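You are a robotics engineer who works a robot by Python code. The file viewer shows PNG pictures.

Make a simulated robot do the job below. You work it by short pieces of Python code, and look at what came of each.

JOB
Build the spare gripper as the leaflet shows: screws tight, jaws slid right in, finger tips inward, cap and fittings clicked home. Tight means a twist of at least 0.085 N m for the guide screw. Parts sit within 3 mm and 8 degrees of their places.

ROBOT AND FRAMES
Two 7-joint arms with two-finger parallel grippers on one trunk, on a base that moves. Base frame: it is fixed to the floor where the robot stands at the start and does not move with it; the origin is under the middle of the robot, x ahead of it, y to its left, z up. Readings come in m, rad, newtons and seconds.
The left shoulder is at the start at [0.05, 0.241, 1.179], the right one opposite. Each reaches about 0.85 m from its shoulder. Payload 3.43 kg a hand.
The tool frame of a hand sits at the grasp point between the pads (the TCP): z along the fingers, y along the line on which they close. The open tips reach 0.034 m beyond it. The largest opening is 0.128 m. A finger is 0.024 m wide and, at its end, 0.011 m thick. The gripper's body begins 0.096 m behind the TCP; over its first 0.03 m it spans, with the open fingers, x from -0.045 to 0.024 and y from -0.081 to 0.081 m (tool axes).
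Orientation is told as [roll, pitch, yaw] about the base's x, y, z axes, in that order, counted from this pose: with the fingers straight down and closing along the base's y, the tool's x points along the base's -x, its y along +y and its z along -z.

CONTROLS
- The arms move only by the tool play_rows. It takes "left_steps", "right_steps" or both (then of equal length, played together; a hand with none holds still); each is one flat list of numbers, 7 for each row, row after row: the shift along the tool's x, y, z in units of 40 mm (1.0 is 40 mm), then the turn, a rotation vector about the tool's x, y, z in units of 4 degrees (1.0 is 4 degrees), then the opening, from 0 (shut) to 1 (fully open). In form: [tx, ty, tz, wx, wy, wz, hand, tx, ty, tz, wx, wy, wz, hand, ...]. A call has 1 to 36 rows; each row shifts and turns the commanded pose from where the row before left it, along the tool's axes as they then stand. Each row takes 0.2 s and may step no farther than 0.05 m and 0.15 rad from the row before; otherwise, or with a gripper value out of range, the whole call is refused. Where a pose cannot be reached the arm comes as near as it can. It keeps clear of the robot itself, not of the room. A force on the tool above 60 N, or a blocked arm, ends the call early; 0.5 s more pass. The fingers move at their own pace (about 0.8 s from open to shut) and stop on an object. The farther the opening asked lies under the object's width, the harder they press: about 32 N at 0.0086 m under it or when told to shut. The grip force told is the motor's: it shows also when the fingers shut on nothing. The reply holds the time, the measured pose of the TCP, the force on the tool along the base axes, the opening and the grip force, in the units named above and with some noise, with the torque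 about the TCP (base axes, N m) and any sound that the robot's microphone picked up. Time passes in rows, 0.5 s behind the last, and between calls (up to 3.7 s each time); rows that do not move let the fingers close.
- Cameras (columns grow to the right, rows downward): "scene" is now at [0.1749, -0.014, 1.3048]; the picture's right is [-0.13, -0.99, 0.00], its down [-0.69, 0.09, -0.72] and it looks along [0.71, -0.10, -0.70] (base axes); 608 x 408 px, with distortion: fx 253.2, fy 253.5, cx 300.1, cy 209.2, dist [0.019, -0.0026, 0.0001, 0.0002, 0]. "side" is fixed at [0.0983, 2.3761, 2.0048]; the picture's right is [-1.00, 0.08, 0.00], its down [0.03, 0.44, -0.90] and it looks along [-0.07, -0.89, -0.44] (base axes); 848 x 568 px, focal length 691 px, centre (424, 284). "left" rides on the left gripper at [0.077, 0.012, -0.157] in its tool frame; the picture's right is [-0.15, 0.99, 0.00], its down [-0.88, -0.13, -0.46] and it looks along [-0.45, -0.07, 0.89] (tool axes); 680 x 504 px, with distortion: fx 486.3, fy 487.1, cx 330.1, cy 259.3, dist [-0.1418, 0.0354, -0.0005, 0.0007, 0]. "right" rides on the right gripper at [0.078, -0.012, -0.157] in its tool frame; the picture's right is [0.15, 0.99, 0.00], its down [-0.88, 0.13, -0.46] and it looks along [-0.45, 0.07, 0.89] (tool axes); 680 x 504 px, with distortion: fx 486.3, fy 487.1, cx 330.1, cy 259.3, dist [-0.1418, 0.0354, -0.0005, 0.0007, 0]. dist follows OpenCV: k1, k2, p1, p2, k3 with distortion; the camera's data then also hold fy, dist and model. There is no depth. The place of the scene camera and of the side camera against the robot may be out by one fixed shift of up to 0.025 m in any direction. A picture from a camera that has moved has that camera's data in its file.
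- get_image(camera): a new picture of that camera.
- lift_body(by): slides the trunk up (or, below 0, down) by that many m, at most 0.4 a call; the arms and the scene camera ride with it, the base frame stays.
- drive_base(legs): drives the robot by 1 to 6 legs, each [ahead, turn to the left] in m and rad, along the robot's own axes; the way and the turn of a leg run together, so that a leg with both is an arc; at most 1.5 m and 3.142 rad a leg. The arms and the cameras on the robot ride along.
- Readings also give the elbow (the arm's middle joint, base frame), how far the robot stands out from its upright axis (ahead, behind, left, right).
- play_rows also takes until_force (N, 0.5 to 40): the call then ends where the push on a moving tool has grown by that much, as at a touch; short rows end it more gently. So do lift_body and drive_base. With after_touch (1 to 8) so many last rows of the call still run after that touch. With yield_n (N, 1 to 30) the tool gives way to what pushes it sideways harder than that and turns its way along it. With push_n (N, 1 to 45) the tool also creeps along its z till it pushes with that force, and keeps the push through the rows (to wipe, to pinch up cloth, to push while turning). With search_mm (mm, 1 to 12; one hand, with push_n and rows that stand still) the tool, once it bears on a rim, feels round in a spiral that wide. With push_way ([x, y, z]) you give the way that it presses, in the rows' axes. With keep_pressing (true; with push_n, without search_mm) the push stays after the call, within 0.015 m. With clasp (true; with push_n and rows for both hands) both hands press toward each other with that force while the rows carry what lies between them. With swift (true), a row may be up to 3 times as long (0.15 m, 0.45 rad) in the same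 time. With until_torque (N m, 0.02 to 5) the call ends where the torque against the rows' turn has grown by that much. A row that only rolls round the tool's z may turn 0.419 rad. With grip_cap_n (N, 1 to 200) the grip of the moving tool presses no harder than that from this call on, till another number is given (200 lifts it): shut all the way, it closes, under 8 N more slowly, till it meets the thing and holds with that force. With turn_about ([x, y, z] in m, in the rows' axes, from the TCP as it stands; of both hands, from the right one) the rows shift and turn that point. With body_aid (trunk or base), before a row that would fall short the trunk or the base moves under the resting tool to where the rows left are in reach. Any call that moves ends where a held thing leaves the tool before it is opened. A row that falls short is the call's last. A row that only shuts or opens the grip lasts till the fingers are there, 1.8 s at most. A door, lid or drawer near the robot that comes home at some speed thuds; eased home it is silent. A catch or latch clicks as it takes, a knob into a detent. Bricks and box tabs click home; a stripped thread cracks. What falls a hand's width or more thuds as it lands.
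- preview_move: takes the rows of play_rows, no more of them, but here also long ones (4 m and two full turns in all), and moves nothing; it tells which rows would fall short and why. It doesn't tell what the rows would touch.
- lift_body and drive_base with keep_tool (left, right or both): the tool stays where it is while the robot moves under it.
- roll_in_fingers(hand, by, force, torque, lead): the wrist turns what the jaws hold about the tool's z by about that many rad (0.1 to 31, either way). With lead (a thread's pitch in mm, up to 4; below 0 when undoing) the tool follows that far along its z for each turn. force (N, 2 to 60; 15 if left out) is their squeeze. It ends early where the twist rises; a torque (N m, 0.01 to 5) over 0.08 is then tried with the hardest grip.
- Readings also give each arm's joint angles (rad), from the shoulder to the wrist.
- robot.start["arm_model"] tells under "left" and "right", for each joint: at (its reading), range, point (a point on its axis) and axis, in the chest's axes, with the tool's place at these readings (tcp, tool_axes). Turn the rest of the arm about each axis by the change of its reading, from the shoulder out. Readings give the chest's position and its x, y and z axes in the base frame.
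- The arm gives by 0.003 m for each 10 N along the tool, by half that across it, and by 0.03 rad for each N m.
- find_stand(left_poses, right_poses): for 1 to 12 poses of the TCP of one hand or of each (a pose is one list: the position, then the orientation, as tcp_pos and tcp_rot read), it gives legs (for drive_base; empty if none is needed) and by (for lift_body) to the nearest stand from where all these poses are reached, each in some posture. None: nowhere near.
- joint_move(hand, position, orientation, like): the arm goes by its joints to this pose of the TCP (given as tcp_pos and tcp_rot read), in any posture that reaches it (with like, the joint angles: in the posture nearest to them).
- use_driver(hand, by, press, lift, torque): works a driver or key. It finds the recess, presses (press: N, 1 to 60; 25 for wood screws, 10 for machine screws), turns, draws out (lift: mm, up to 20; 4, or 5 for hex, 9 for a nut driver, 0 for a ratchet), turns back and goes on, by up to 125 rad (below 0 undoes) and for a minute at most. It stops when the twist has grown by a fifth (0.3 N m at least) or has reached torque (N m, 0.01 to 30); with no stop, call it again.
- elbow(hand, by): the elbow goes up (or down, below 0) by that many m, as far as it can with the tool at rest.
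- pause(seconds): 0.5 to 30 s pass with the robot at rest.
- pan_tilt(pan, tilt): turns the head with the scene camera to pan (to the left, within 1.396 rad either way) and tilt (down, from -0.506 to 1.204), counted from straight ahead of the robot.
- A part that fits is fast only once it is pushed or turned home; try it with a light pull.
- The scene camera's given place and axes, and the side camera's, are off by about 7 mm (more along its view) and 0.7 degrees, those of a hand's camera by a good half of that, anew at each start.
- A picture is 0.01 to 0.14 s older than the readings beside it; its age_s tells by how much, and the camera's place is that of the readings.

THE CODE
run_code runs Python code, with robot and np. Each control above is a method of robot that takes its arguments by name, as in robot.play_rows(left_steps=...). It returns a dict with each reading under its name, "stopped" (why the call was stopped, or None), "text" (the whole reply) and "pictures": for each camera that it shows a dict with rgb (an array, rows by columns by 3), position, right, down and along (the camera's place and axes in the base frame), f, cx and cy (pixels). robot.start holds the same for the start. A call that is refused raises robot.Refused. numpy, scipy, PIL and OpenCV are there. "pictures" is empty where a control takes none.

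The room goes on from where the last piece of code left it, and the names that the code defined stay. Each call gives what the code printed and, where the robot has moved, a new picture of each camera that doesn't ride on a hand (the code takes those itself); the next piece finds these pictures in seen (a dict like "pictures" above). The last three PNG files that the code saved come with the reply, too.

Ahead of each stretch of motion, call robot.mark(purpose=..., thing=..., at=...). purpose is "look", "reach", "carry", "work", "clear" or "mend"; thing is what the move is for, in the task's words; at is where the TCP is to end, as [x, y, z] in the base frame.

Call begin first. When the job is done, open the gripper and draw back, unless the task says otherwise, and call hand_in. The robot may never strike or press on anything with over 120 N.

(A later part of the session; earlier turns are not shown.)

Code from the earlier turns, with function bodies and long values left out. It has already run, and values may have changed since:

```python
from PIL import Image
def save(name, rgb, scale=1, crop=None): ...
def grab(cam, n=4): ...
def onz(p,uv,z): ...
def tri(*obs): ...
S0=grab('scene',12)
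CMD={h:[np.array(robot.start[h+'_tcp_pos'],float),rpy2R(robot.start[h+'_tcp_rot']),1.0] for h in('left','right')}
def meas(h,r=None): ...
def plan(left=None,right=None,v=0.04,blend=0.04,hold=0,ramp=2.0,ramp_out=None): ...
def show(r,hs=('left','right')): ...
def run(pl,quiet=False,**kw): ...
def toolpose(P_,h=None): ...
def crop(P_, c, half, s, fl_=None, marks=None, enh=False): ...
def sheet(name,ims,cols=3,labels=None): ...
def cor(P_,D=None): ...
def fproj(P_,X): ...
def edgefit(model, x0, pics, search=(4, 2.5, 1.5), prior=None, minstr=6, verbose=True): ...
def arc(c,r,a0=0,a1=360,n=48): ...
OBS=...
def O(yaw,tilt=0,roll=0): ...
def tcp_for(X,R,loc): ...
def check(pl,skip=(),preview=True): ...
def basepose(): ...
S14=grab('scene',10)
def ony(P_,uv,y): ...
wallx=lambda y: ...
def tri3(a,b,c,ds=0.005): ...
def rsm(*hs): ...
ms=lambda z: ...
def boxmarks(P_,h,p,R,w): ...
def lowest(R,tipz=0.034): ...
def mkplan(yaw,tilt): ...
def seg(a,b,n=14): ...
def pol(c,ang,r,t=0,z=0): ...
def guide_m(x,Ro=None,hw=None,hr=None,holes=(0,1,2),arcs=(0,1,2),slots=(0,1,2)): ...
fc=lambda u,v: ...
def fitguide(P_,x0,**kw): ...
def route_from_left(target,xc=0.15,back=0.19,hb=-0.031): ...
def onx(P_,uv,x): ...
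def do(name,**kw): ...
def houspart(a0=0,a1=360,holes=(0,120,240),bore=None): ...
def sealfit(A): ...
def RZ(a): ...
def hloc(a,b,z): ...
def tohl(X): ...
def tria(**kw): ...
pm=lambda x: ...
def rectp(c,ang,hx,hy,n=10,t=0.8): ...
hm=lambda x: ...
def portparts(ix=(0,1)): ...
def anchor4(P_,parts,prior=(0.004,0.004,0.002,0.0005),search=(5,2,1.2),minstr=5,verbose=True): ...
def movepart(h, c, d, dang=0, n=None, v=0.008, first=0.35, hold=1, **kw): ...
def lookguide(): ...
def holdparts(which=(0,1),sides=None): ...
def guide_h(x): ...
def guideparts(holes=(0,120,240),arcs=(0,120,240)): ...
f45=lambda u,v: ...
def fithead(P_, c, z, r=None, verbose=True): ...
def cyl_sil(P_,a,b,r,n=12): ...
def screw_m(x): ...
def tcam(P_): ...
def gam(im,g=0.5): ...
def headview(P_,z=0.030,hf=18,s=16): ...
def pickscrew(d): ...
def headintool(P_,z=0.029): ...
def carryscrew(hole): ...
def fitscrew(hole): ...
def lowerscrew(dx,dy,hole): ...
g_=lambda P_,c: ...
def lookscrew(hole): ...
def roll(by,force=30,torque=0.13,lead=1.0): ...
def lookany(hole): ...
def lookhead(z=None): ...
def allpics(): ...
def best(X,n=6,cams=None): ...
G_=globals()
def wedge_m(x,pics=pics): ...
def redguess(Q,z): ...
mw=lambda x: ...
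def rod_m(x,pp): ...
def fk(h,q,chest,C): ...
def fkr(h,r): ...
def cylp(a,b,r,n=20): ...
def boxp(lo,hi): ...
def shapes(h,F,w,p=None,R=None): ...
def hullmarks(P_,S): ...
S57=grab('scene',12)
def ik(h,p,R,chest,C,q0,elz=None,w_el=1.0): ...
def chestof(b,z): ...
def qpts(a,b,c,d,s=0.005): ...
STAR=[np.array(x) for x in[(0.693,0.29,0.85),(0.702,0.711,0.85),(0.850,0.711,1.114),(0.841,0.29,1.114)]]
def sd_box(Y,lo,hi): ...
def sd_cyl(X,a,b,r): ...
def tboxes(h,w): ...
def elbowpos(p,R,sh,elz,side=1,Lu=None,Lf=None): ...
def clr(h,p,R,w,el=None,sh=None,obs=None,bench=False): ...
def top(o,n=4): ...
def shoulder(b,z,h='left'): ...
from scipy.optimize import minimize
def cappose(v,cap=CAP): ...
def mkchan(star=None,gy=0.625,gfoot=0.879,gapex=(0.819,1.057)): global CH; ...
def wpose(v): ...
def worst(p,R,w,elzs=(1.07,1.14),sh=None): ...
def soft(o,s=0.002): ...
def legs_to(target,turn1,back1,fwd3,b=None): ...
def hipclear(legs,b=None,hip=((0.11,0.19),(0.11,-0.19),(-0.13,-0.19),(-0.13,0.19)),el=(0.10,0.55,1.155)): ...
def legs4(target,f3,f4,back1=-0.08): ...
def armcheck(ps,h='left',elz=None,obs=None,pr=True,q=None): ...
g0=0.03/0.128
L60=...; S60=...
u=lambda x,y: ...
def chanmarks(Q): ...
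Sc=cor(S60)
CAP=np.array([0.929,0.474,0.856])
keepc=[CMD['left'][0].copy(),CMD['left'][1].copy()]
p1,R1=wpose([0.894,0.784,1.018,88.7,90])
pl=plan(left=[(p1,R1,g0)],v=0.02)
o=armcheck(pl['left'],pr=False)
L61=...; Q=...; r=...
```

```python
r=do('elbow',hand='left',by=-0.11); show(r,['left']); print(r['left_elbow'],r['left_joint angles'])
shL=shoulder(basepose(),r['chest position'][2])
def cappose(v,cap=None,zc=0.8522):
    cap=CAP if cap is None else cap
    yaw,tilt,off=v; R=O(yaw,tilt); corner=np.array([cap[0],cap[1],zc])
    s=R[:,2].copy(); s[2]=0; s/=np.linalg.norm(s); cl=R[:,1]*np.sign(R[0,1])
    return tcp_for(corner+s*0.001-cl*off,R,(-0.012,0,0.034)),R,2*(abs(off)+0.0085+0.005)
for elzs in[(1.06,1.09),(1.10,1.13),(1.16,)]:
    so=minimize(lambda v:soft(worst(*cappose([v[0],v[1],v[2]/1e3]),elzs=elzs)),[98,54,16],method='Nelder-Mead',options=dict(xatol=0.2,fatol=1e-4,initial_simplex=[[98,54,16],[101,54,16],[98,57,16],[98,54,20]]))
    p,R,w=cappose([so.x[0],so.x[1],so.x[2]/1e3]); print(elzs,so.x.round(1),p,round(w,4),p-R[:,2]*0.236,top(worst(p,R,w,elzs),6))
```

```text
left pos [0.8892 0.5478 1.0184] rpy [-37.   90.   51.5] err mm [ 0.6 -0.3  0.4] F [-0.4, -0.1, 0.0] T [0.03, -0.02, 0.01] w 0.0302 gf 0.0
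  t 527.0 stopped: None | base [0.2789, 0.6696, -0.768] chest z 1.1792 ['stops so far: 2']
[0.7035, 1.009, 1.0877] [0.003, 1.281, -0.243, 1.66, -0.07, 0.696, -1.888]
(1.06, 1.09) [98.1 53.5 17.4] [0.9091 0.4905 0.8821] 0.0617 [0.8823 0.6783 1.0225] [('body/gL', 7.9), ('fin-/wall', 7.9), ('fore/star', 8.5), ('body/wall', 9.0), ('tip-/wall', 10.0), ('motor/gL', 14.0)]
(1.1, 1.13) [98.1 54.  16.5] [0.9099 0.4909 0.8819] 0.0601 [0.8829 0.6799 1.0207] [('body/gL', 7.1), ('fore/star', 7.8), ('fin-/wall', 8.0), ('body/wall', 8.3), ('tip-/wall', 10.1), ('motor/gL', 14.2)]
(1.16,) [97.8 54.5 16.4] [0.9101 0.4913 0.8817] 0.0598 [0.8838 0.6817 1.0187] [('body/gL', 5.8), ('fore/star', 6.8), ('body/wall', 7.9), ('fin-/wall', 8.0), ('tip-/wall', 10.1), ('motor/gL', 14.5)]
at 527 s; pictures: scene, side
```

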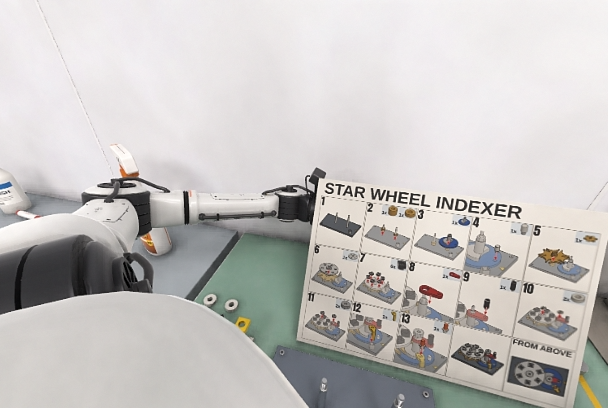

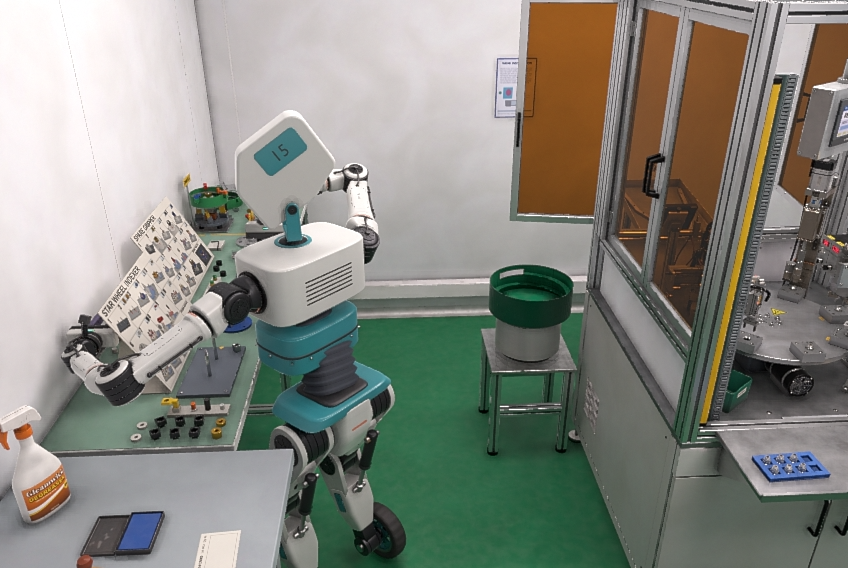

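```python
CMD['left'][0],CMD['left'][1]=p1,R1
K=[(0.894,0.784,1.018,88.7,90,0.03),(0.899,0.782,1.034,88.7,90,0.03),(0.9018,0.774,1.046,88.7,90,0.03),(0.9016,0.758,1.048,88.7,90,0.03),(0.9012,0.74,1.048,88.7,90,0.034),(0.9008,0.722,1.048,88.7,90,0.038),(0.9005,0.704,1.046,88.7,90,0.042),
   (0.8995,0.692,1.036,88.5,88,0.046),(0.899,0.684,1.022,88,84,0.05),(0.899,0.679,1.012,87.5,78,0.054),(0.898,0.676,1.008,88,72,0.058),(0.896,0.675,1.008,90,66,0.062),(0.892,0.675,1.011,93,61.5,0.062),(0.889,0.676,1.014,95,59.5,0.062)]
ps=[(*wpose(k[:5]),k[5]/0.128) for k in K[1:]]
_=armcheck(ps); print(lowest(ps[-1][1]),ps[-1][0]); check({'left':ps})
```

```text
0 0.0 [0.705, 1.006, 1.088] [('body/wall', 14.5), ('body/star', 16.6), ('cam/star', 18.4)] [0.02, 1.28, -0.22, 1.67, -0.11, 0.69, -1.82]
1 0.0 [0.709, 1.001, 1.088] [('body/wall', 11.5), ('body/star', 13.5), ('body/gL', 15.0)] [0.08, 1.28, -0.24, 1.67, -0.15, 0.67, -1.76]
2 0.0 [0.717, 0.992, 1.088] [('body/gL', 10.8), ('body/wall', 11.4), ('body/star', 13.2)] [0.22, 1.27, -0.37, 1.66, -0.15, 0.64, -1.76]
3 0.0 [0.725, 0.981, 1.088] [('body/gL', 10.8), ('body/wall', 11.4), ('body/star', 13.2)] [0.36, 1.26, -0.52, 1.66, -0.14, 0.6, -1.77]
4 0.0 [0.734, 0.969, 1.088] [('body/gL', 10.8), ('body/wall', 11.4), ('body/star', 13.2)] [0.49, 1.24, -0.66, 1.64, -0.12, 0.56, -1.78]
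5 0.0 [0.741, 0.956, 1.088] [('body/wall', 11.3), ('body/gL', 12.5), ('body/star', 13.7)] [0.61, 1.21, -0.79, 1.62, -0.1, 0.53, -1.81]
6 0.0 [0.747, 0.946, 1.088] [('body/wall', 12.3), ('body/gL', 18.8), ('body/star', 19.0)] [0.7, 1.19, -0.9, 1.6, -0.09, 0.51, -1.82]
7 0.0 [0.751, 0.937, 1.088] [('body/wall', 13.4), ('cam/star', 19.3), ('fore/star', 20.4)] [0.76, 1.17, -1.01, 1.57, -0.14, 0.5, -1.8]
8 0.0 [0.754, 0.931, 1.088] [('body/wall', 14.0), ('fore/star', 21.0), ('cam/star', 23.4)] [0.8, 1.16, -1.08, 1.54, -0.29, 0.49, -1.68]
9 0.0 [0.756, 0.928, 1.088] [('body/wall', 14.1), ('fore/star', 20.2), ('flange/gL', 22.5)] [0.82, 1.15, -1.12, 1.54, -0.49, 0.47, -1.51]
10 0.0 [0.755, 0.928, 1.088] [('body/wall', 12.1), ('fore/star', 18.7), ('body/gL', 20.1)] [0.82, 1.15, -1.12, 1.54, -0.74, 0.45, -1.27]
11 0.0 [0.754, 0.931, 1.088] [('body/wall', 9.3), ('fin-/wall', 14.1), ('fore/star', 15.8)] [0.81, 1.16, -1.1, 1.57, -0.99, 0.43, -1.01]
12 0.0 [0.753, 0.934, 1.088] [('body/wall', 8.0), ('fin-/wall', 10.1), ('tip-/wall', 13.3)] [0.79, 1.16, -1.07, 1.59, -1.13, 0.43, -0.86]
-0.027595854265962255 [0.9067 0.4734 0.8942]
left 13 rows; min clearance [(0.0, 'gussetL', 0, 6), (0.0, 'gussetL', 0, 9), (0.0, 'gussetL', 0, 10)]
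every row is in reach
at 527 s; pictures: scene, side
```

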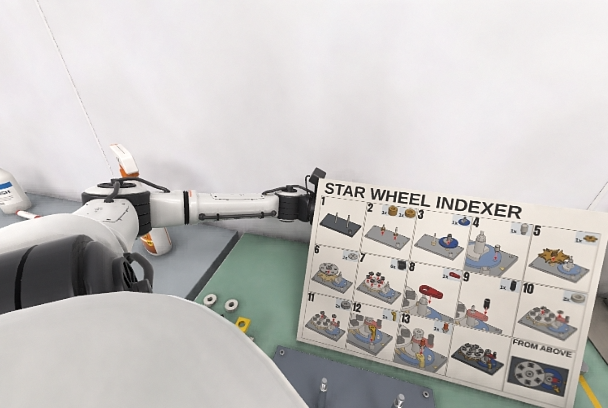

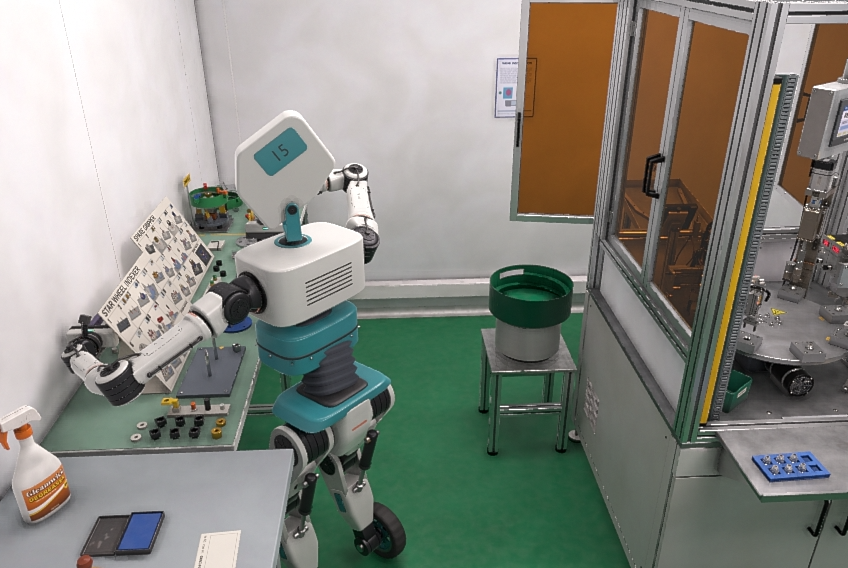

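```python
K[-2]=(0.890,0.675,1.011,93,61.5,0.062); K[-1]=(0.8865,0.676,1.015,95,59.5,0.062); K[-3]=(0.895,0.675,1.008,90,66,0.062)
ps=[(*wpose(k[:5]),k[5]/0.128) for k in K[1:]]
robot.mark(purpose='reach',thing='cap',at=[0.909,0.49,0.883])
r=run({'left':ps},until_force=4); print(r['left_elbow'],r['left_joint angles'])
L62=grab('left',12); S62=grab('scene',10); Q=cor(L62); print(toolpose(L62)[0],CMD['left'][0])
Image.fromarray(crop(L62,(340,215),(340,215),2.4,fl_=False,marks=chanmarks(Q))[0]).save('a.png')
Sc=cor(S62); Image.fromarray(crop(S62,(290,220),(90,70),8,marks=chanmarks(Sc)[:4])[0]).save('b.png')
```

```text
left pos [0.9061 0.4739 0.8955] rpy [ 0.6 59.4 95.5] err mm [1.9 0.5 0.3] F [-1.0, 0.0, 0.4] T [0.0, 0.01, -0.03] w 0.0618 gf 0.1
  t 538.2 stopped: None | base [0.2789, 0.6696, -0.768] chest z 1.1792 ["left joints allow a turn about the tool's z of: [2.269, -5.236]", 'stops so far: 2']
[0.7542, 0.9323, 1.1009] [0.894, 1.183, -1.211, 1.592, -1.044, 0.398, -0.902]
[0.9054 0.4721 0.8952] [0.9042 0.4734 0.8952]
at 538 s; pictures: scene, side, a.png, b.png
```

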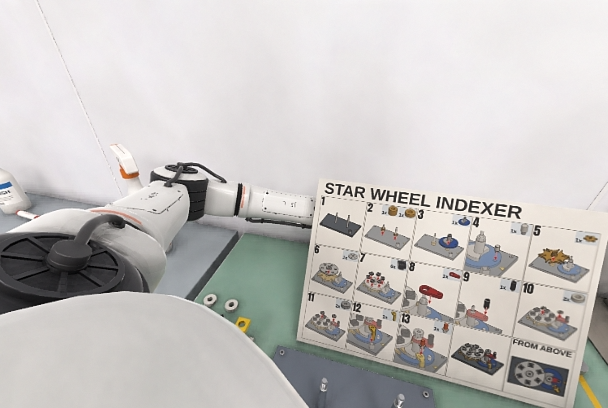

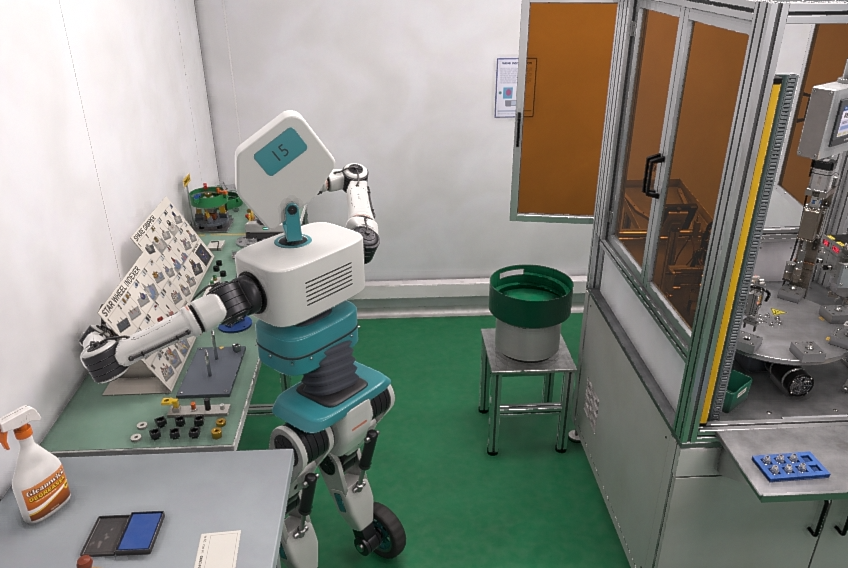

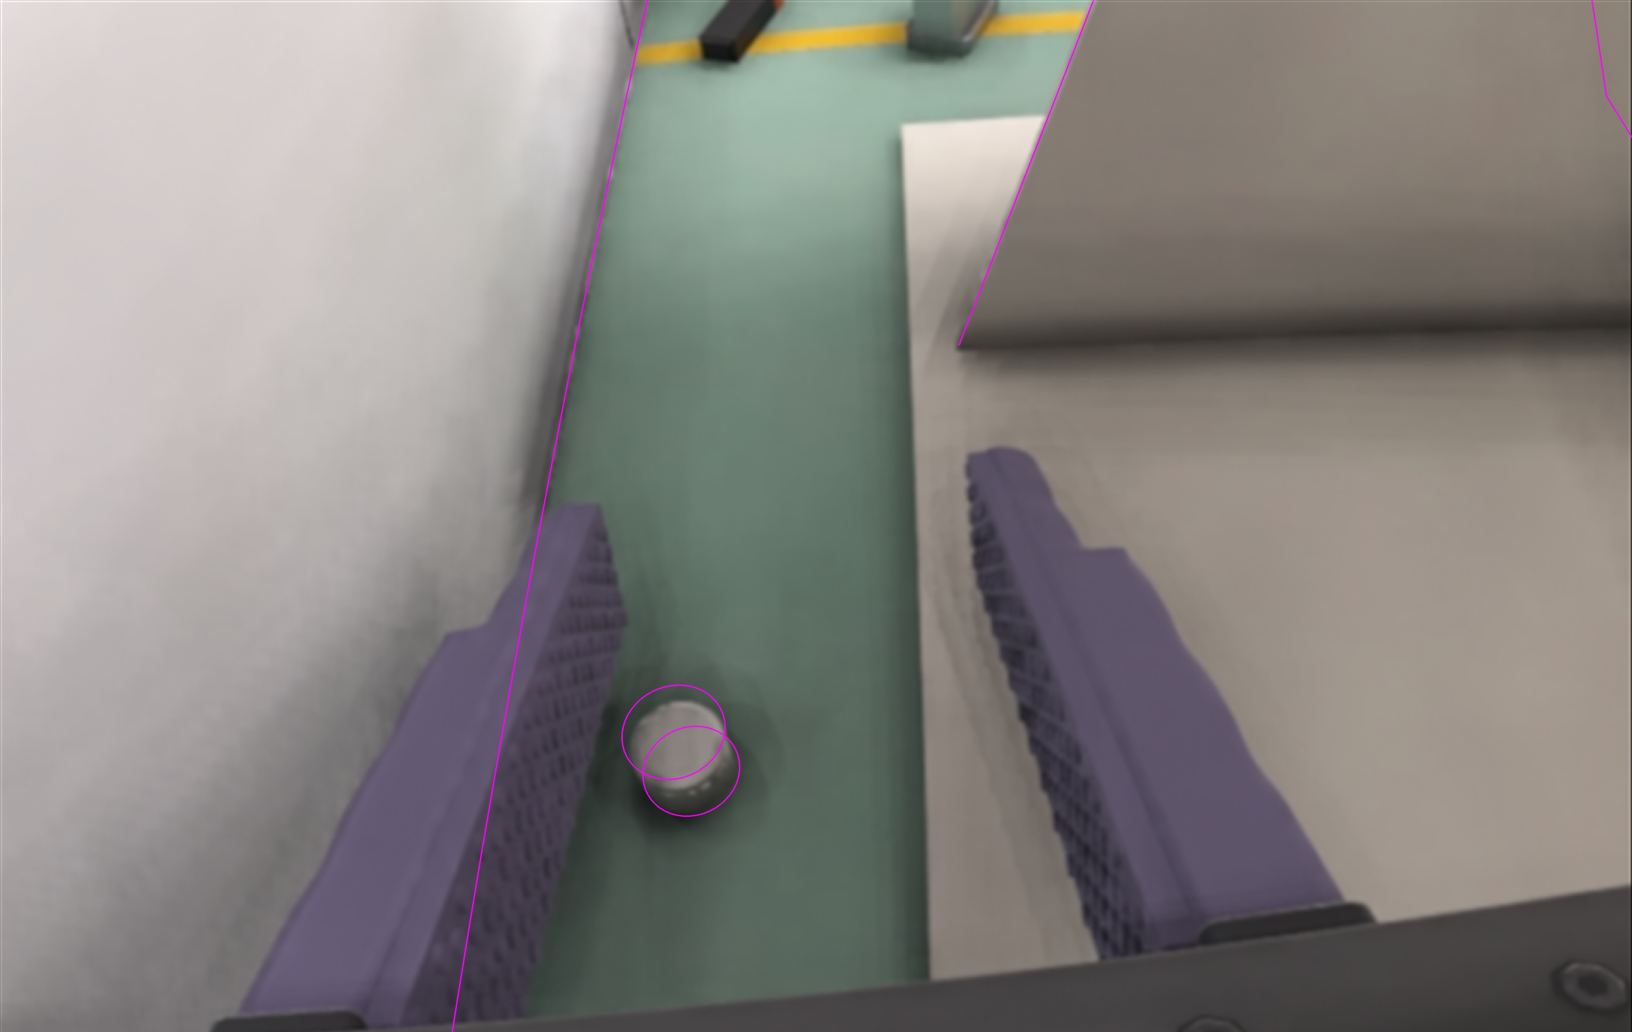

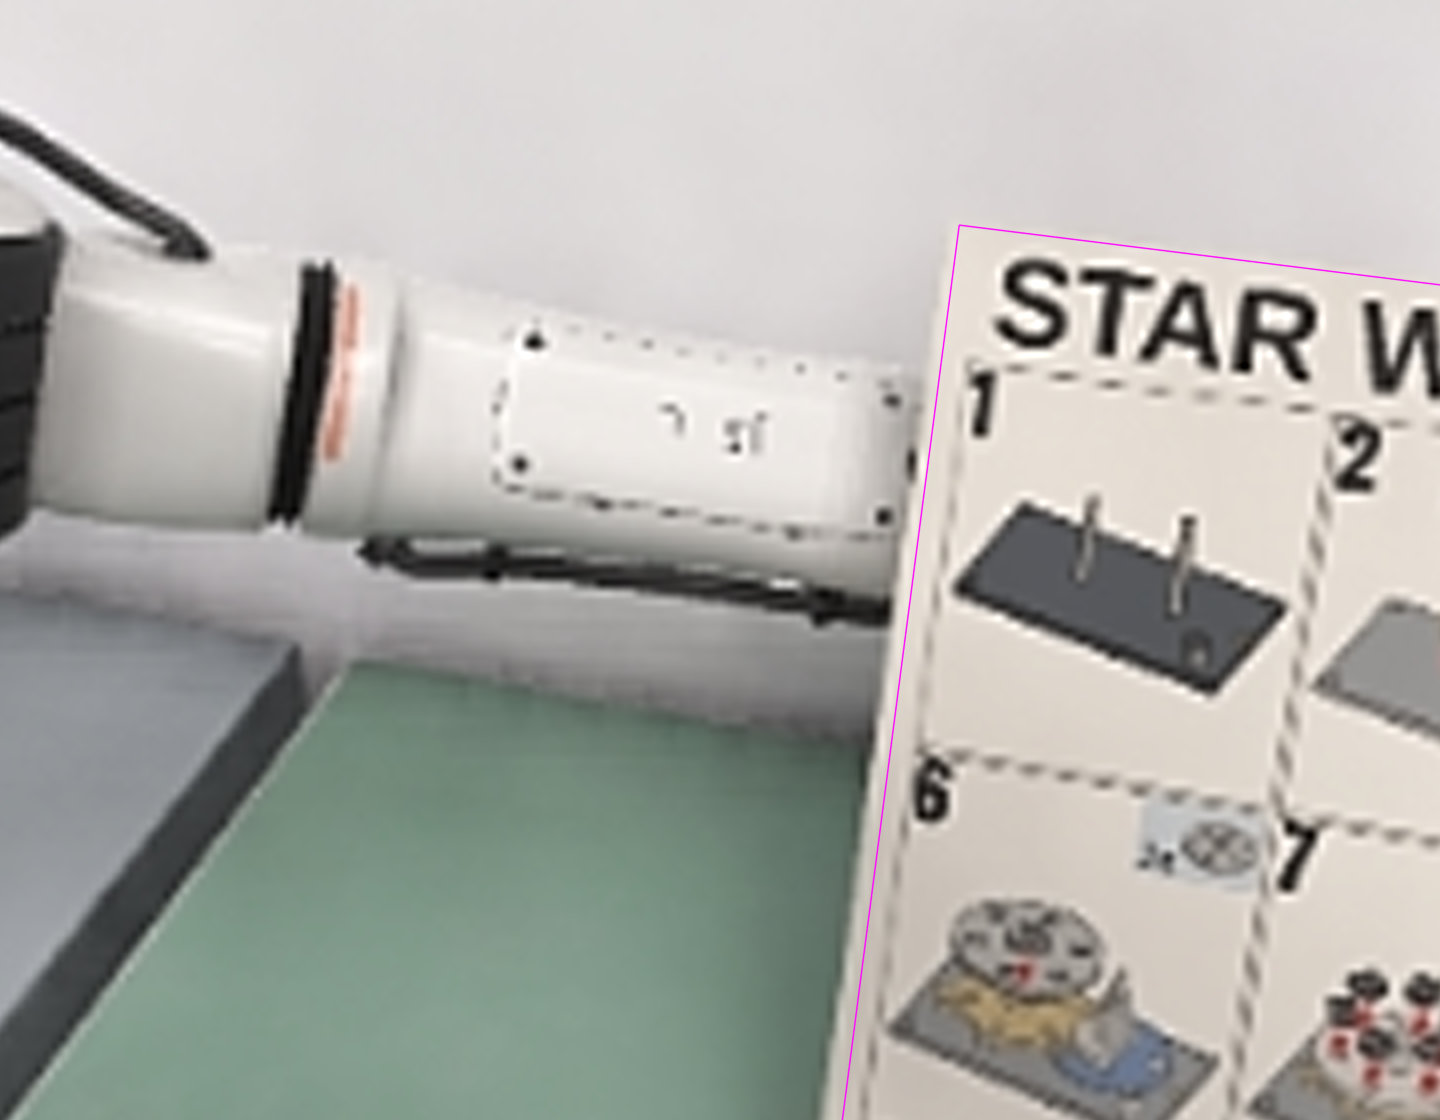

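```python
Q62=cor(L62); Q60=cor(L60); Q61=cor(L61)
print('sheet corner',tri((Q62,u(902,125)),(Q60,u(827,424)),(Q61,u(847,690))), onz(Q62,u(902,125),0.85),onz(Q62,u(930,975),0.852))
def cap_m(x,pics):
    out=[]
    for i,P_ in enumerate(pics):
        v=np.array(x[:2])-P_['position'][:2]; a=np.degrees(np.arctan2(v[1],v[0]))
        out+=[(arc((x[0],x[1],x[2]),x[3],n=30),[i]),(arc((x[0],x[1],0.85),x[4],a+130,a+230,14),[i])]
    return out
xc=edgefit(lambda x:cap_m(x,[Q62]),[0.929,0.474,0.8615,0.008,0.0088],[Q62],search=(3,2,1.2),prior=[1,1,0.001,1,0.0002],minstr=4)
ims=[gam(crop(L62,fproj(Q62,CAP)[0],(32,32),12,fl_=False,marks=mk)[0],0.7) for mk in(None,[fproj(Q62,q[0]) for q in cap_m(xc,[Q62])])]
sheet('a.png',ims,2)
```

```text
sheet corner (array([0.883 , 0.2986, 0.8582]), [array([ 0.5, -0.8]), array([-0.1, -0.3]), array([-0.2,  0.9])]) [0.8832 0.2876 0.85  ] [0.8871 0.513  0.852 ]
fit [0.92949, 0.47363, 0.86018, 0.00849, 0.00871] sd(mm) [0.15 0.29 0.6  0.05 0.26] n 39 med px 0.07
at 538 s; pictures: a.png
```

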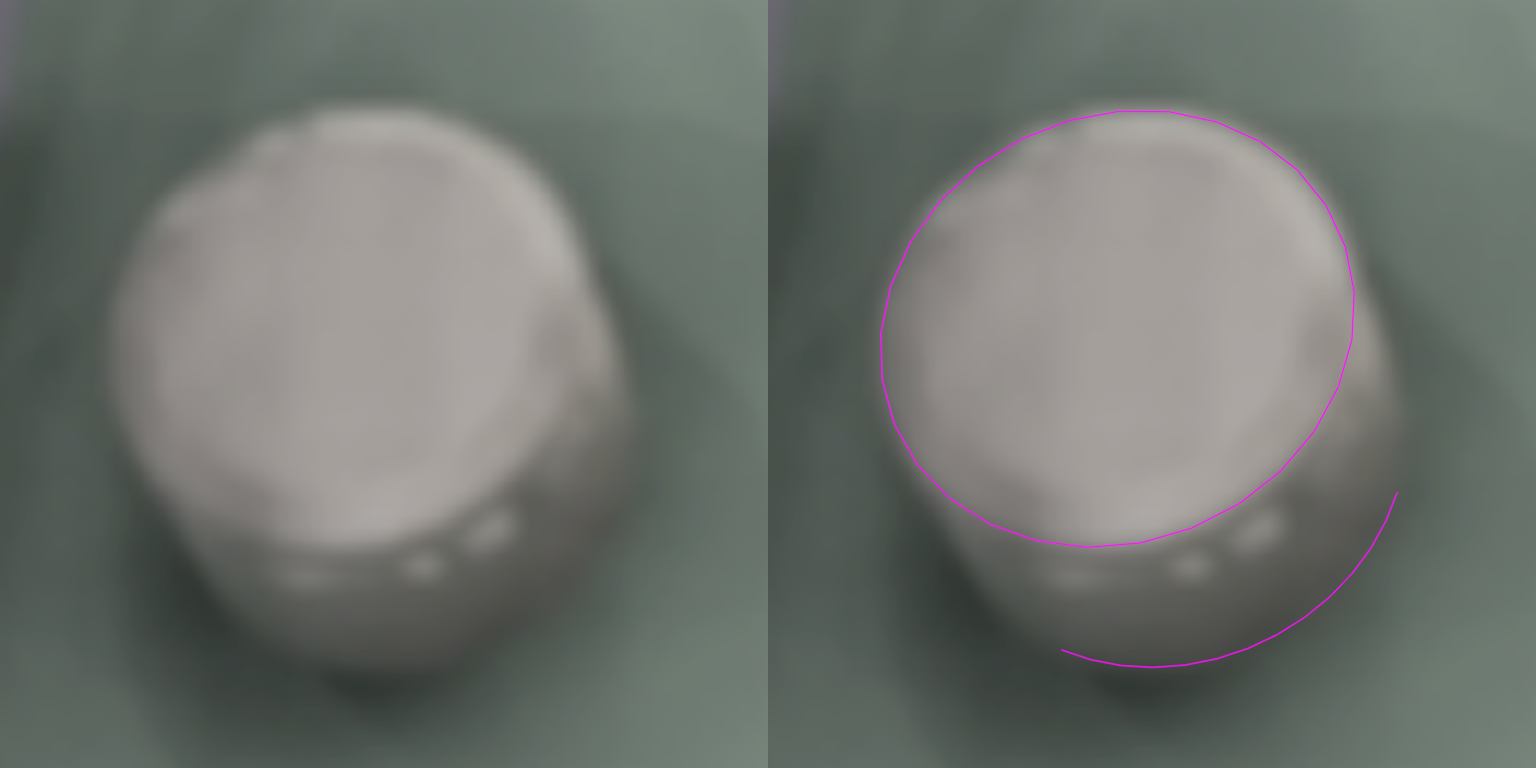

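```python
CAP=np.array([0.9295,0.4736,0.856]); dcmd=CMD['left'][0]-toolpose(L62)[0]
cp=lambda yaw,tilt,off,zc,dy=0:cappose([yaw,tilt,off],CAP+[0,dy,0],zc)[:2]
pw=[cp(96.5,58,0.0195,0.867,-0.012),cp(98,56,0.0178,0.865,-0.003),cp(98,54.7,0.0178,0.860),cp(98,54,0.0178,0.8565),cp(98,53.7,0.0178,0.8545)]
_=armcheck([(p,R,0.062/0.128) for p,R in pw]); print([(p-R[:,2]*0.236).round(4) for p,R in pw])
ps=[(p+dcmd,R,0.062/0.128) for p,R in pw]
robot.mark(purpose='reach',thing='cap',at=ps[-1][0].round(4).tolist())
r=run({'left':ps},until_force=3); print(r['left_elbow'])
L63=grab('left',12); Q=cor(L63); pt,Rt=toolpose(L63); print('corner',pt+Rt@[-0.012,0,0.034])
xc=edgefit(lambda x:cap_m(x,[Q]),[0.9295,0.4736,0.8605,0.0085,0.0088],[Q],search=(4,2,1.2),prior=[1,1,0.0003,0.0001,0.0002],minstr=4)
print('cap top in tool',(xc[:3]-pt)@Rt)
Image.fromarray(gam(crop(L63,fproj(Q,CAP+[-0.018,0,0])[0],(130,90),5,fl_=False,marks=[fproj(Q,q[0]) for q in cap_m(xc,[Q])])[0],0.7)).save('a.png')
```

```text
0 0.0 [0.755, 0.938, 1.101] [('body/wall', 9.0), ('fin-/wall', 9.2), ('fore/star', 10.7)] [0.87, 1.2, -1.18, 1.62, -1.17, 0.4, -0.78]
1 0.0 [0.753, 0.943, 1.101] [('body/gL', 7.3), ('fin-/wall', 7.9), ('fore/star', 8.2)] [0.83, 1.21, -1.13, 1.65, -1.31, 0.43, -0.63]
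2 0.0 [0.753, 0.942, 1.101] [('body/gL', 6.4), ('fin-/wall', 7.8), ('fore/star', 8.3)] [0.84, 1.21, -1.13, 1.64, -1.34, 0.44, -0.61]
3 0.0 [0.754, 0.94, 1.101] [('body/gL', 7.5), ('fin-/wall', 7.7), ('fore/star', 7.8)] [0.85, 1.2, -1.15, 1.64, -1.35, 0.45, -0.59]
4 0.0 [0.754, 0.939, 1.101] [('fin-/wall', 7.7), ('fore/star', 7.8), ('body/gL', 8.0)] [0.86, 1.2, -1.16, 1.63, -1.36, 0.45, -0.59]
[array([0.885 , 0.6796, 1.0203]), array([0.8818, 0.6821, 1.0259]), array([0.8823, 0.6815, 1.0258]), array([0.8826, 0.6795, 1.0249]), array([0.8827, 0.6786, 1.024 ])]
left pos [0.9074 0.4933 0.8839] rpy [ 0.1 53.8 97.9] err mm [-0.6  1.8 -0.4] F [0.1, 0.9, 0.5] T [0.02, 0.02, 0.0] w 0.0618 gf 0.1
  t 539.8 stopped: None | base [0.2789, 0.6696, -0.768] chest z 1.1792 ["left joints allow a turn about the tool's z of: [2.443, -5.061]", 'stops so far: 2']
[0.7596, 0.9382, 1.1163]
corner [0.9107 0.472  0.8548]
fit [0.92925, 0.47424, 0.86044, 0.00852, 0.00862] sd(mm) [0.11 0.17 0.31 0.05 0.2 ] n 34 med px 0.13
cap top in tool [-0.0072 -0.0186  0.0309]
at 540 s; pictures: scene, side, a.png
```

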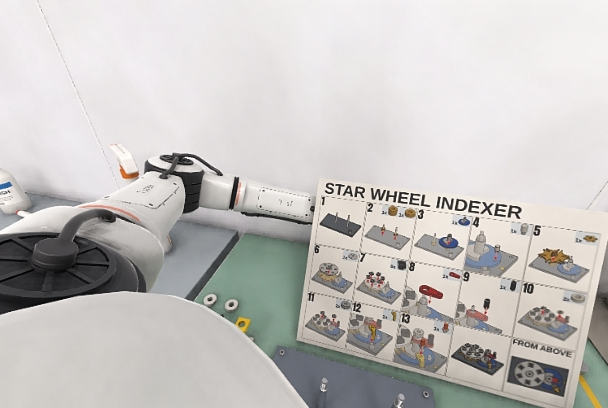

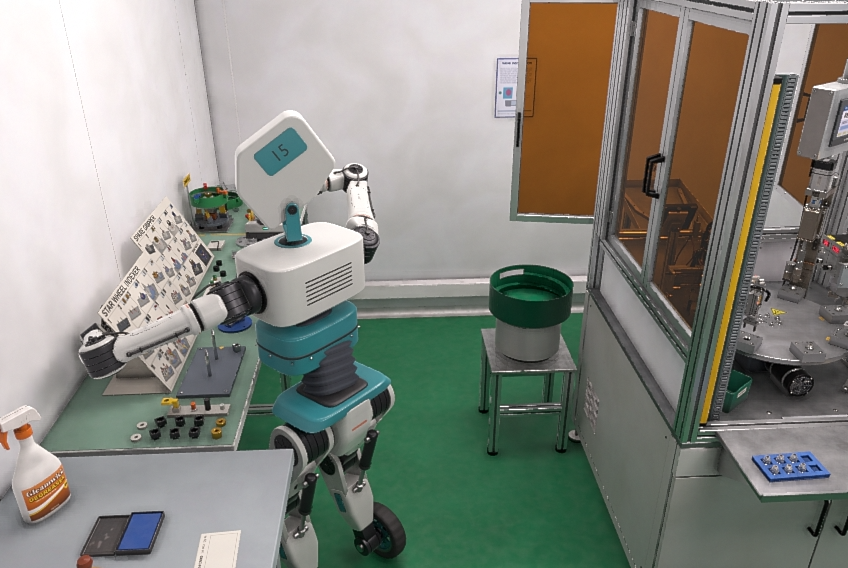

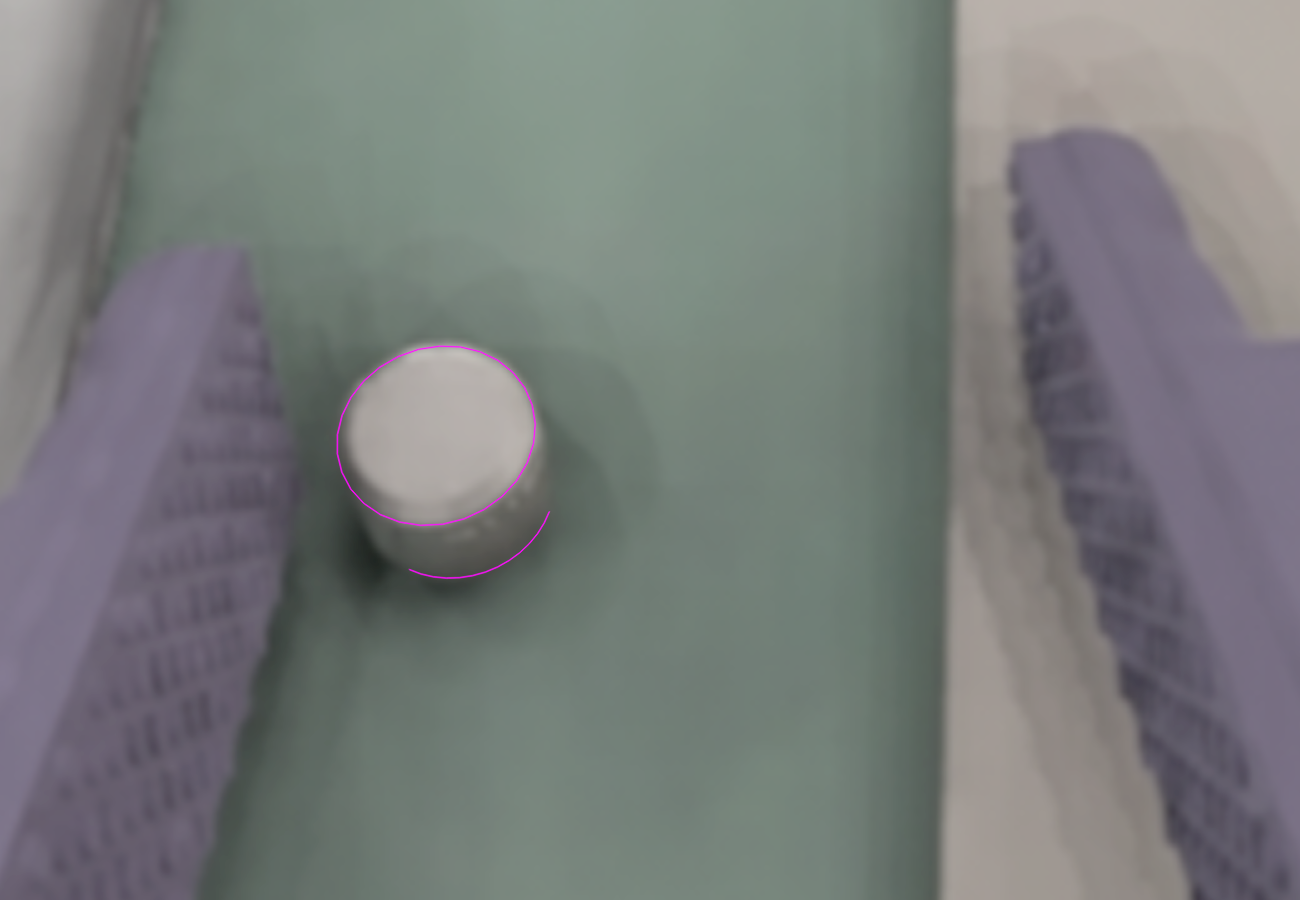

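```python
robot.mark(purpose='reach',thing='cap',at=(CMD['left'][0]+[0,0,-0.002]).round(4).tolist())
p,R,g=CMD['left']; ws=[0.055,0.048,0.041,0.034,0.028,0.0235]
ps=[(p,R,w/0.128) for w in ws]+[(p+[0,-0.0005,-0.001],R,0.0235/0.128),(p+[0,-0.001,-0.002],R,0.0235/0.128),(p+[0,-0.001,-0.002],R,0)]
r=run({'left':ps},grip_cap_n=25)
L64=grab('left',12); Q=cor(L64); pt,Rt=toolpose(L64); print('corner',pt+Rt@[-0.012,0,0.034])
Image.fromarray(gam(crop(L64,fproj(Q,CAP+[-0.018,0,0])[0],(90,70),7,fl_=False)[0],0.7)).save('a.png')
```

```text
left pos [0.9092 0.4902 0.8819] rpy [-0.1 53.4 97.8] err mm [ 1.2 -0.3 -0.4] F [0.8, -0.5, -0.3] T [-0.03, 0.0, 0.0] w 0.0162 gf 23.5
  t 543.4 stopped: None | base [0.2789, 0.6696, -0.768] chest z 1.1795 ["left joints allow a turn about the tool's z of: [2.443, -5.061]", 'stops so far: 2']
corner [0.911  0.4696 0.8524]
at 543 s; pictures: scene, side, a.png
```

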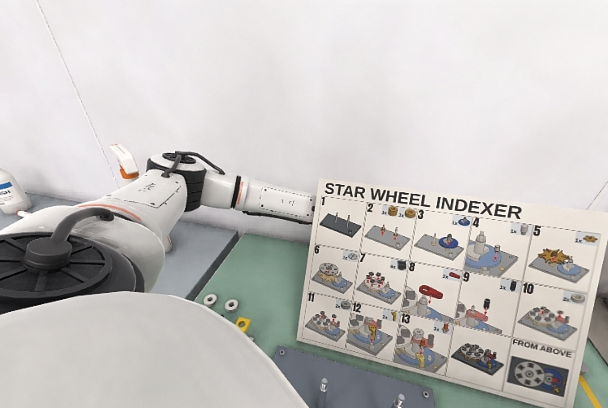

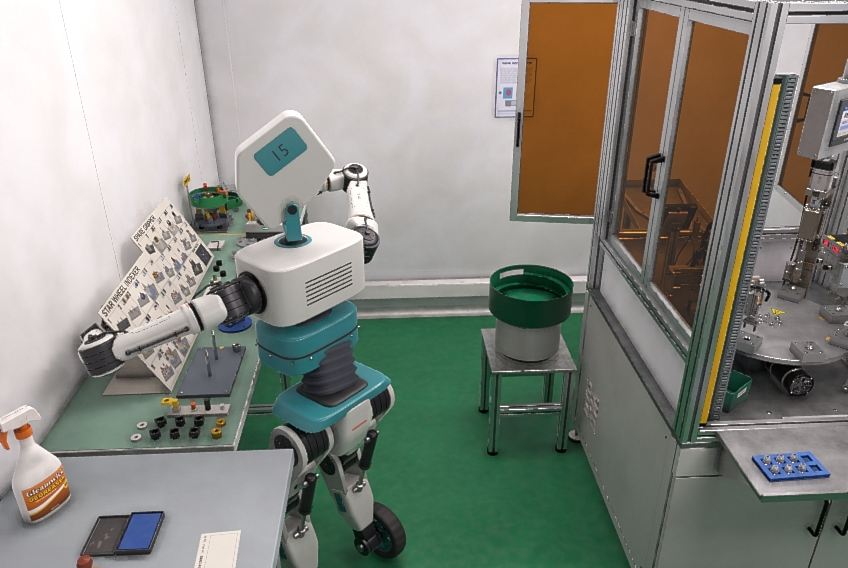

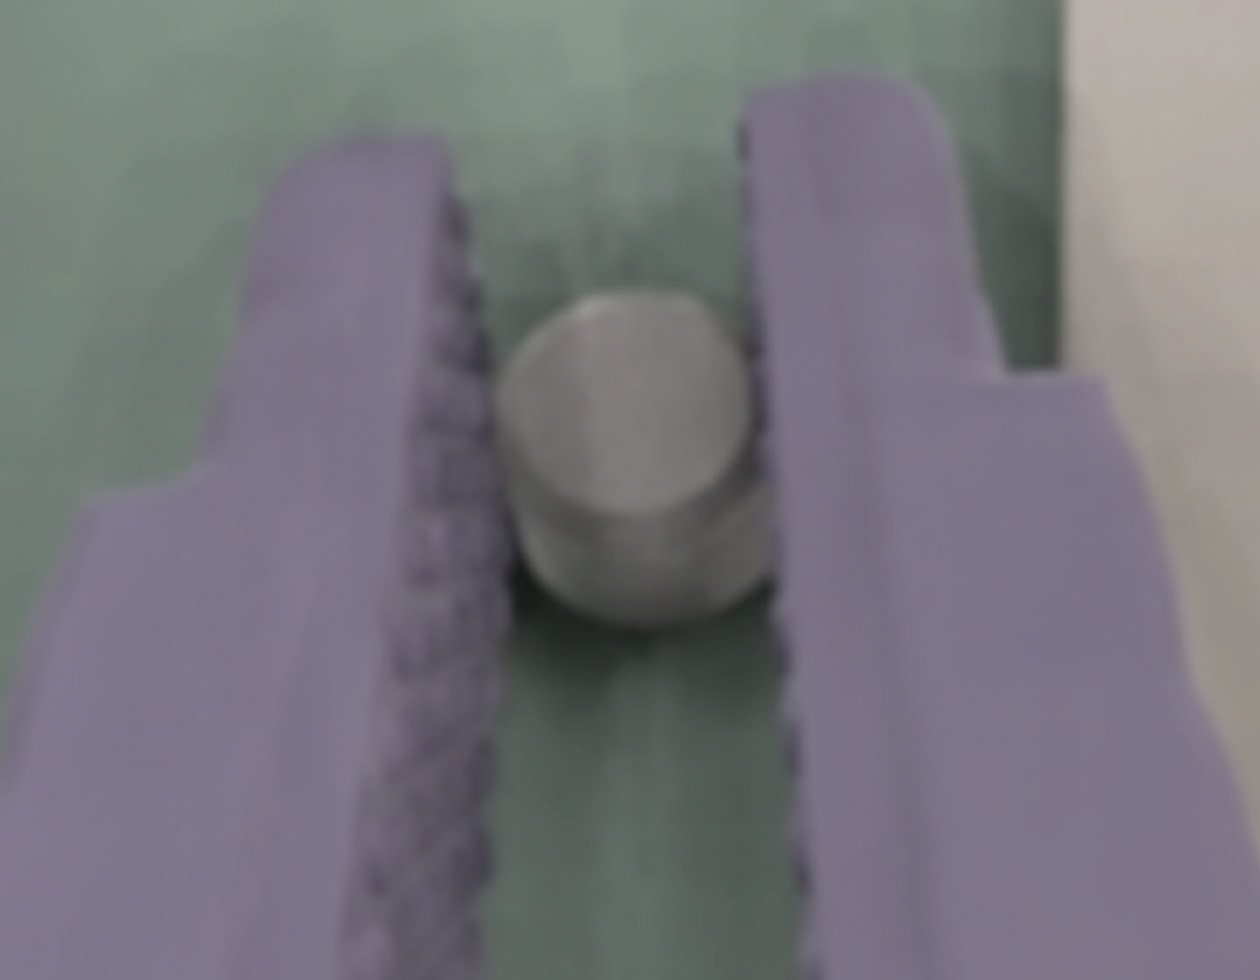

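```python
CAPGRIP=(CMD['left'][1].copy(),)
robot.mark(purpose='carry',thing='cap',at=[0.586,-0.098,0.965])
back=[cp(98,54.7,0.0178,0.860),cp(97.5,56.5,0.0185,0.867,-0.006)]
ps=[(p+dcmd,R,0) for p,R in back]+[(*wpose(k[:5]),0) for k in K[-2::-1][:-1]]+[(*wpose((0.897,0.80,1.03,88.7,90)),0),(*wpose((0.895,0.83,1.03,88.7,88)),0)]
o=armcheck([(p,R,0.017/0.128) for p,R,g in ps],pr=False); print([x[3][0] for x in o])
if check({'left':ps}):
    r=run({'left':ps},until_force=4); print(r['left_elbow'],r['left_joint angles'])
    L65=grab('left',12); print(toolpose(L65)[0],CMD['left'][0])
    save('a.png',L65['rgb'],2)
```

```text
[('body/gL', 5.0), ('fore/star', 7.1), ('body/wall', 11.3), ('body/wall', 13.1), ('body/wall', 14.1), ('body/wall', 14.0), ('body/wall', 13.4), ('body/wall', 12.3), ('body/wall', 11.3), ('body/gL', 10.8), ('body/gL', 10.8), ('body/gL', 10.8), ('body/wall', 11.5), ('body/wall', 14.5), ('body/star', 16.2), ('body/star', 15.9)]
left 16 rows; min clearance [(0.0, 'gussetL', 0, 0), (0.0, 'gussetL', 0, 1), (0.0, 'gussetL', 0, 2)]
every row is in reach
left pos [0.8907 0.5952 1.0239] rpy [ 5.7 87.9 94.5] err mm [1.1 1.  2.1] F [-0.7, -0.4, 0.7] T [0.01, -0.02, 0.01] w 0.0162 gf 23.3
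  t 557.0 stopped: None | base [0.2789, 0.6696, -0.768] chest z 1.1773 ["left joints allow a turn about the tool's z of: [1.745, -5.061]", 'stops so far: 2']
[0.6954, 1.0292, 1.1317] [-0.524, 1.428, 0.18, 1.679, 0.131, 0.782, -2.009]
[0.8899 0.5941 1.0226] [0.8896 0.5942 1.0218]
at 557 s; pictures: scene, side, a.png
```

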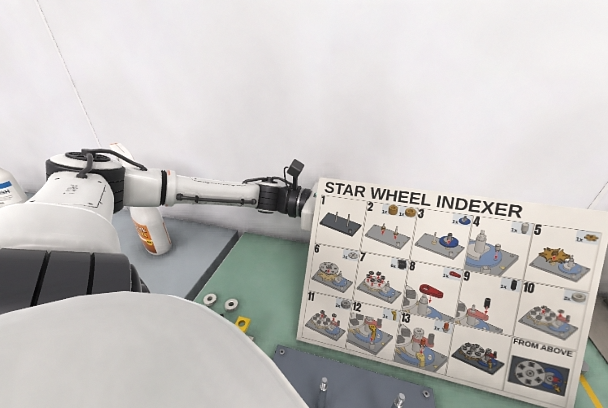

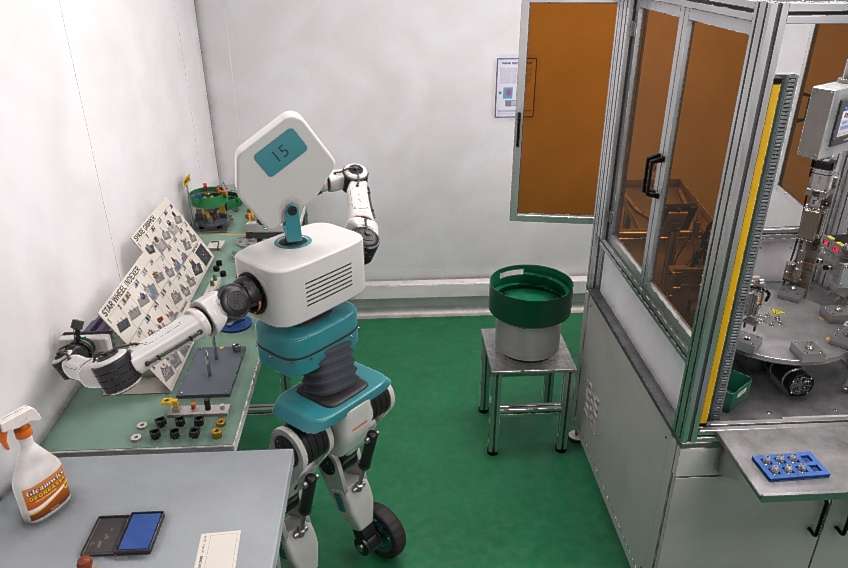

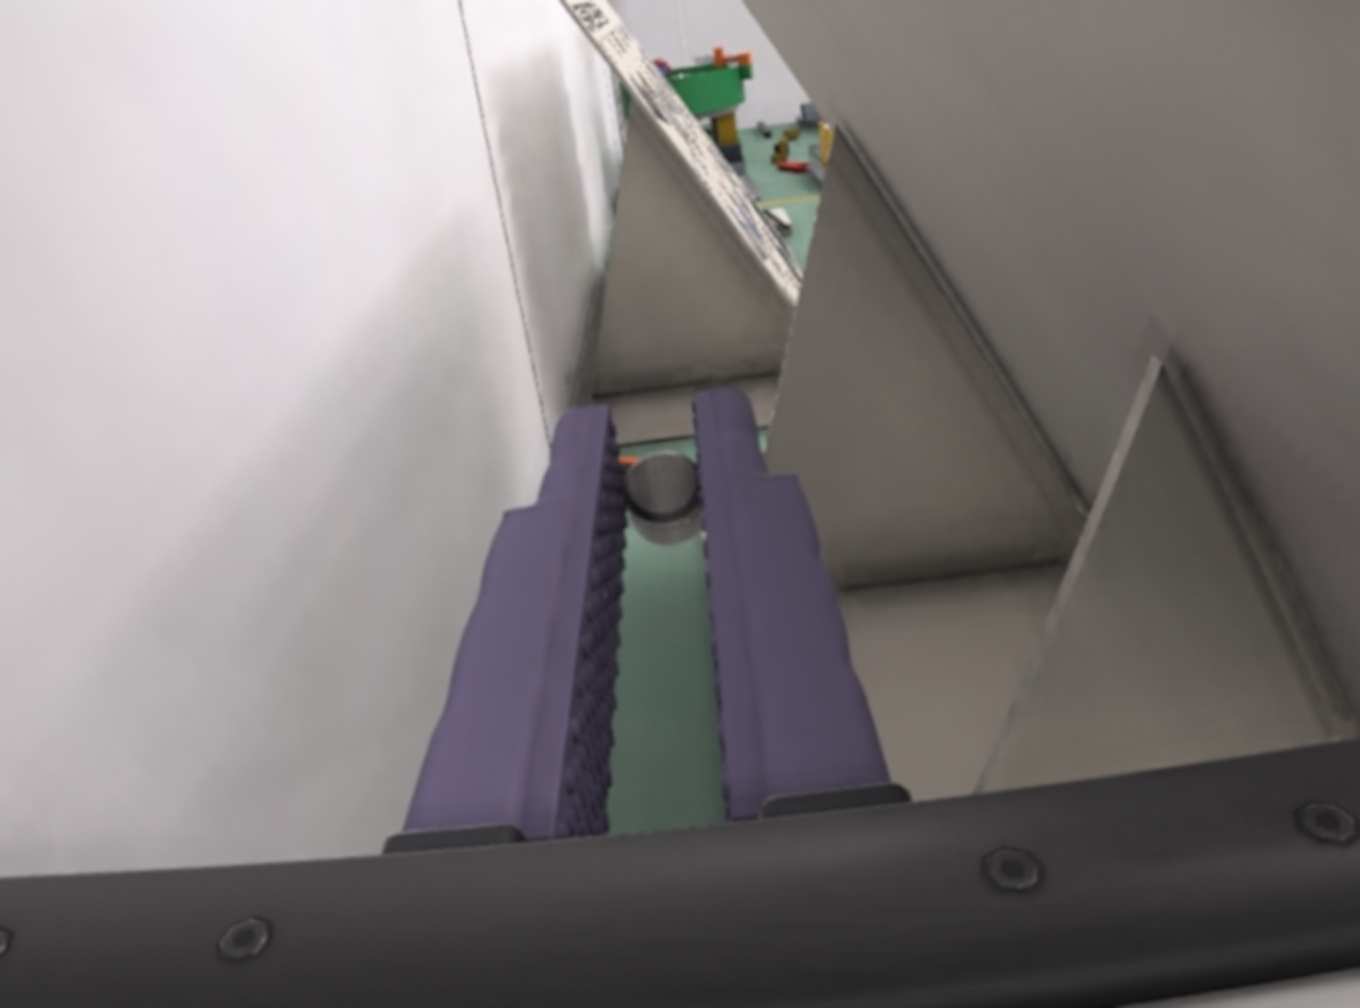

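```python
JL=np.array([0.865,0.238,0.862]); SE2=np.array([0.925,0.22,0.854]); print(best(JL,10))
ims=[]
for k in['L60','L61','L62','L2']:
    P_=cor(G_[k]); d=np.linalg.norm(P_['position']-JL)
    ims.append(crop(G_[k],fproj(P_,(JL+SE2)/2)[0],(0.065*486/d,0.04*486/d),400/(0.065*486/d),fl_=(k=='L2'),enh=True)[0][:490,:798])
sheet('a.png',ims,2,['L60','L61','L62','L2'])
X=OBS['leaflet']; print(X.min(0),X.max(0),X[X[:,1]>X[:,1].max()-0.004][[0,-1]])
print(tri((cor(L61),u(663,20)),(cor(S14),(1345/2.7,241/2.7)),(cor(S57),(0,0))) if 0 else tri((cor(L61),u(663,20)),(cor(S14),(1345/2.7,241/2.7)),(cor(S0),(491/2.6,160/2.6))))
print(onz(cor(S0),(530/2.6,470/2.6),0.85),onz(cor(L60),u(695,372),0.853),onz(cor(L61),u(715,598),0.851),onz(cor(L61),u(707,528),0.853))
```

```text
[(0.61, 'L49'), (0.65, 'L41'), (0.65, 'L48'), (0.69, 'L40'), (0.7, 'L29'), (0.7, 'L30'), (0.74, 'L24'), (0.74, 'L28'), (0.96, 'R14'), (0.98, 'L2')]
[ 0.7585 -0.24    0.852 ] [0.922 0.18  1.113] [[0.7715 0.18   0.852 ]
 [0.8895 0.1761 1.0567]]
(array([0.9203, 0.1797, 1.1131]), [array([-1.5,  1. ]), array([ 1.2, -0. ]), array([-0.6, -0.1])])
[0.7747 0.187  0.85  ] [0.9603 0.1863 0.853 ] [0.9418 0.1789 0.851 ] [0.9492 0.0901 0.853 ]
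at 557 s; pictures: a.png
```

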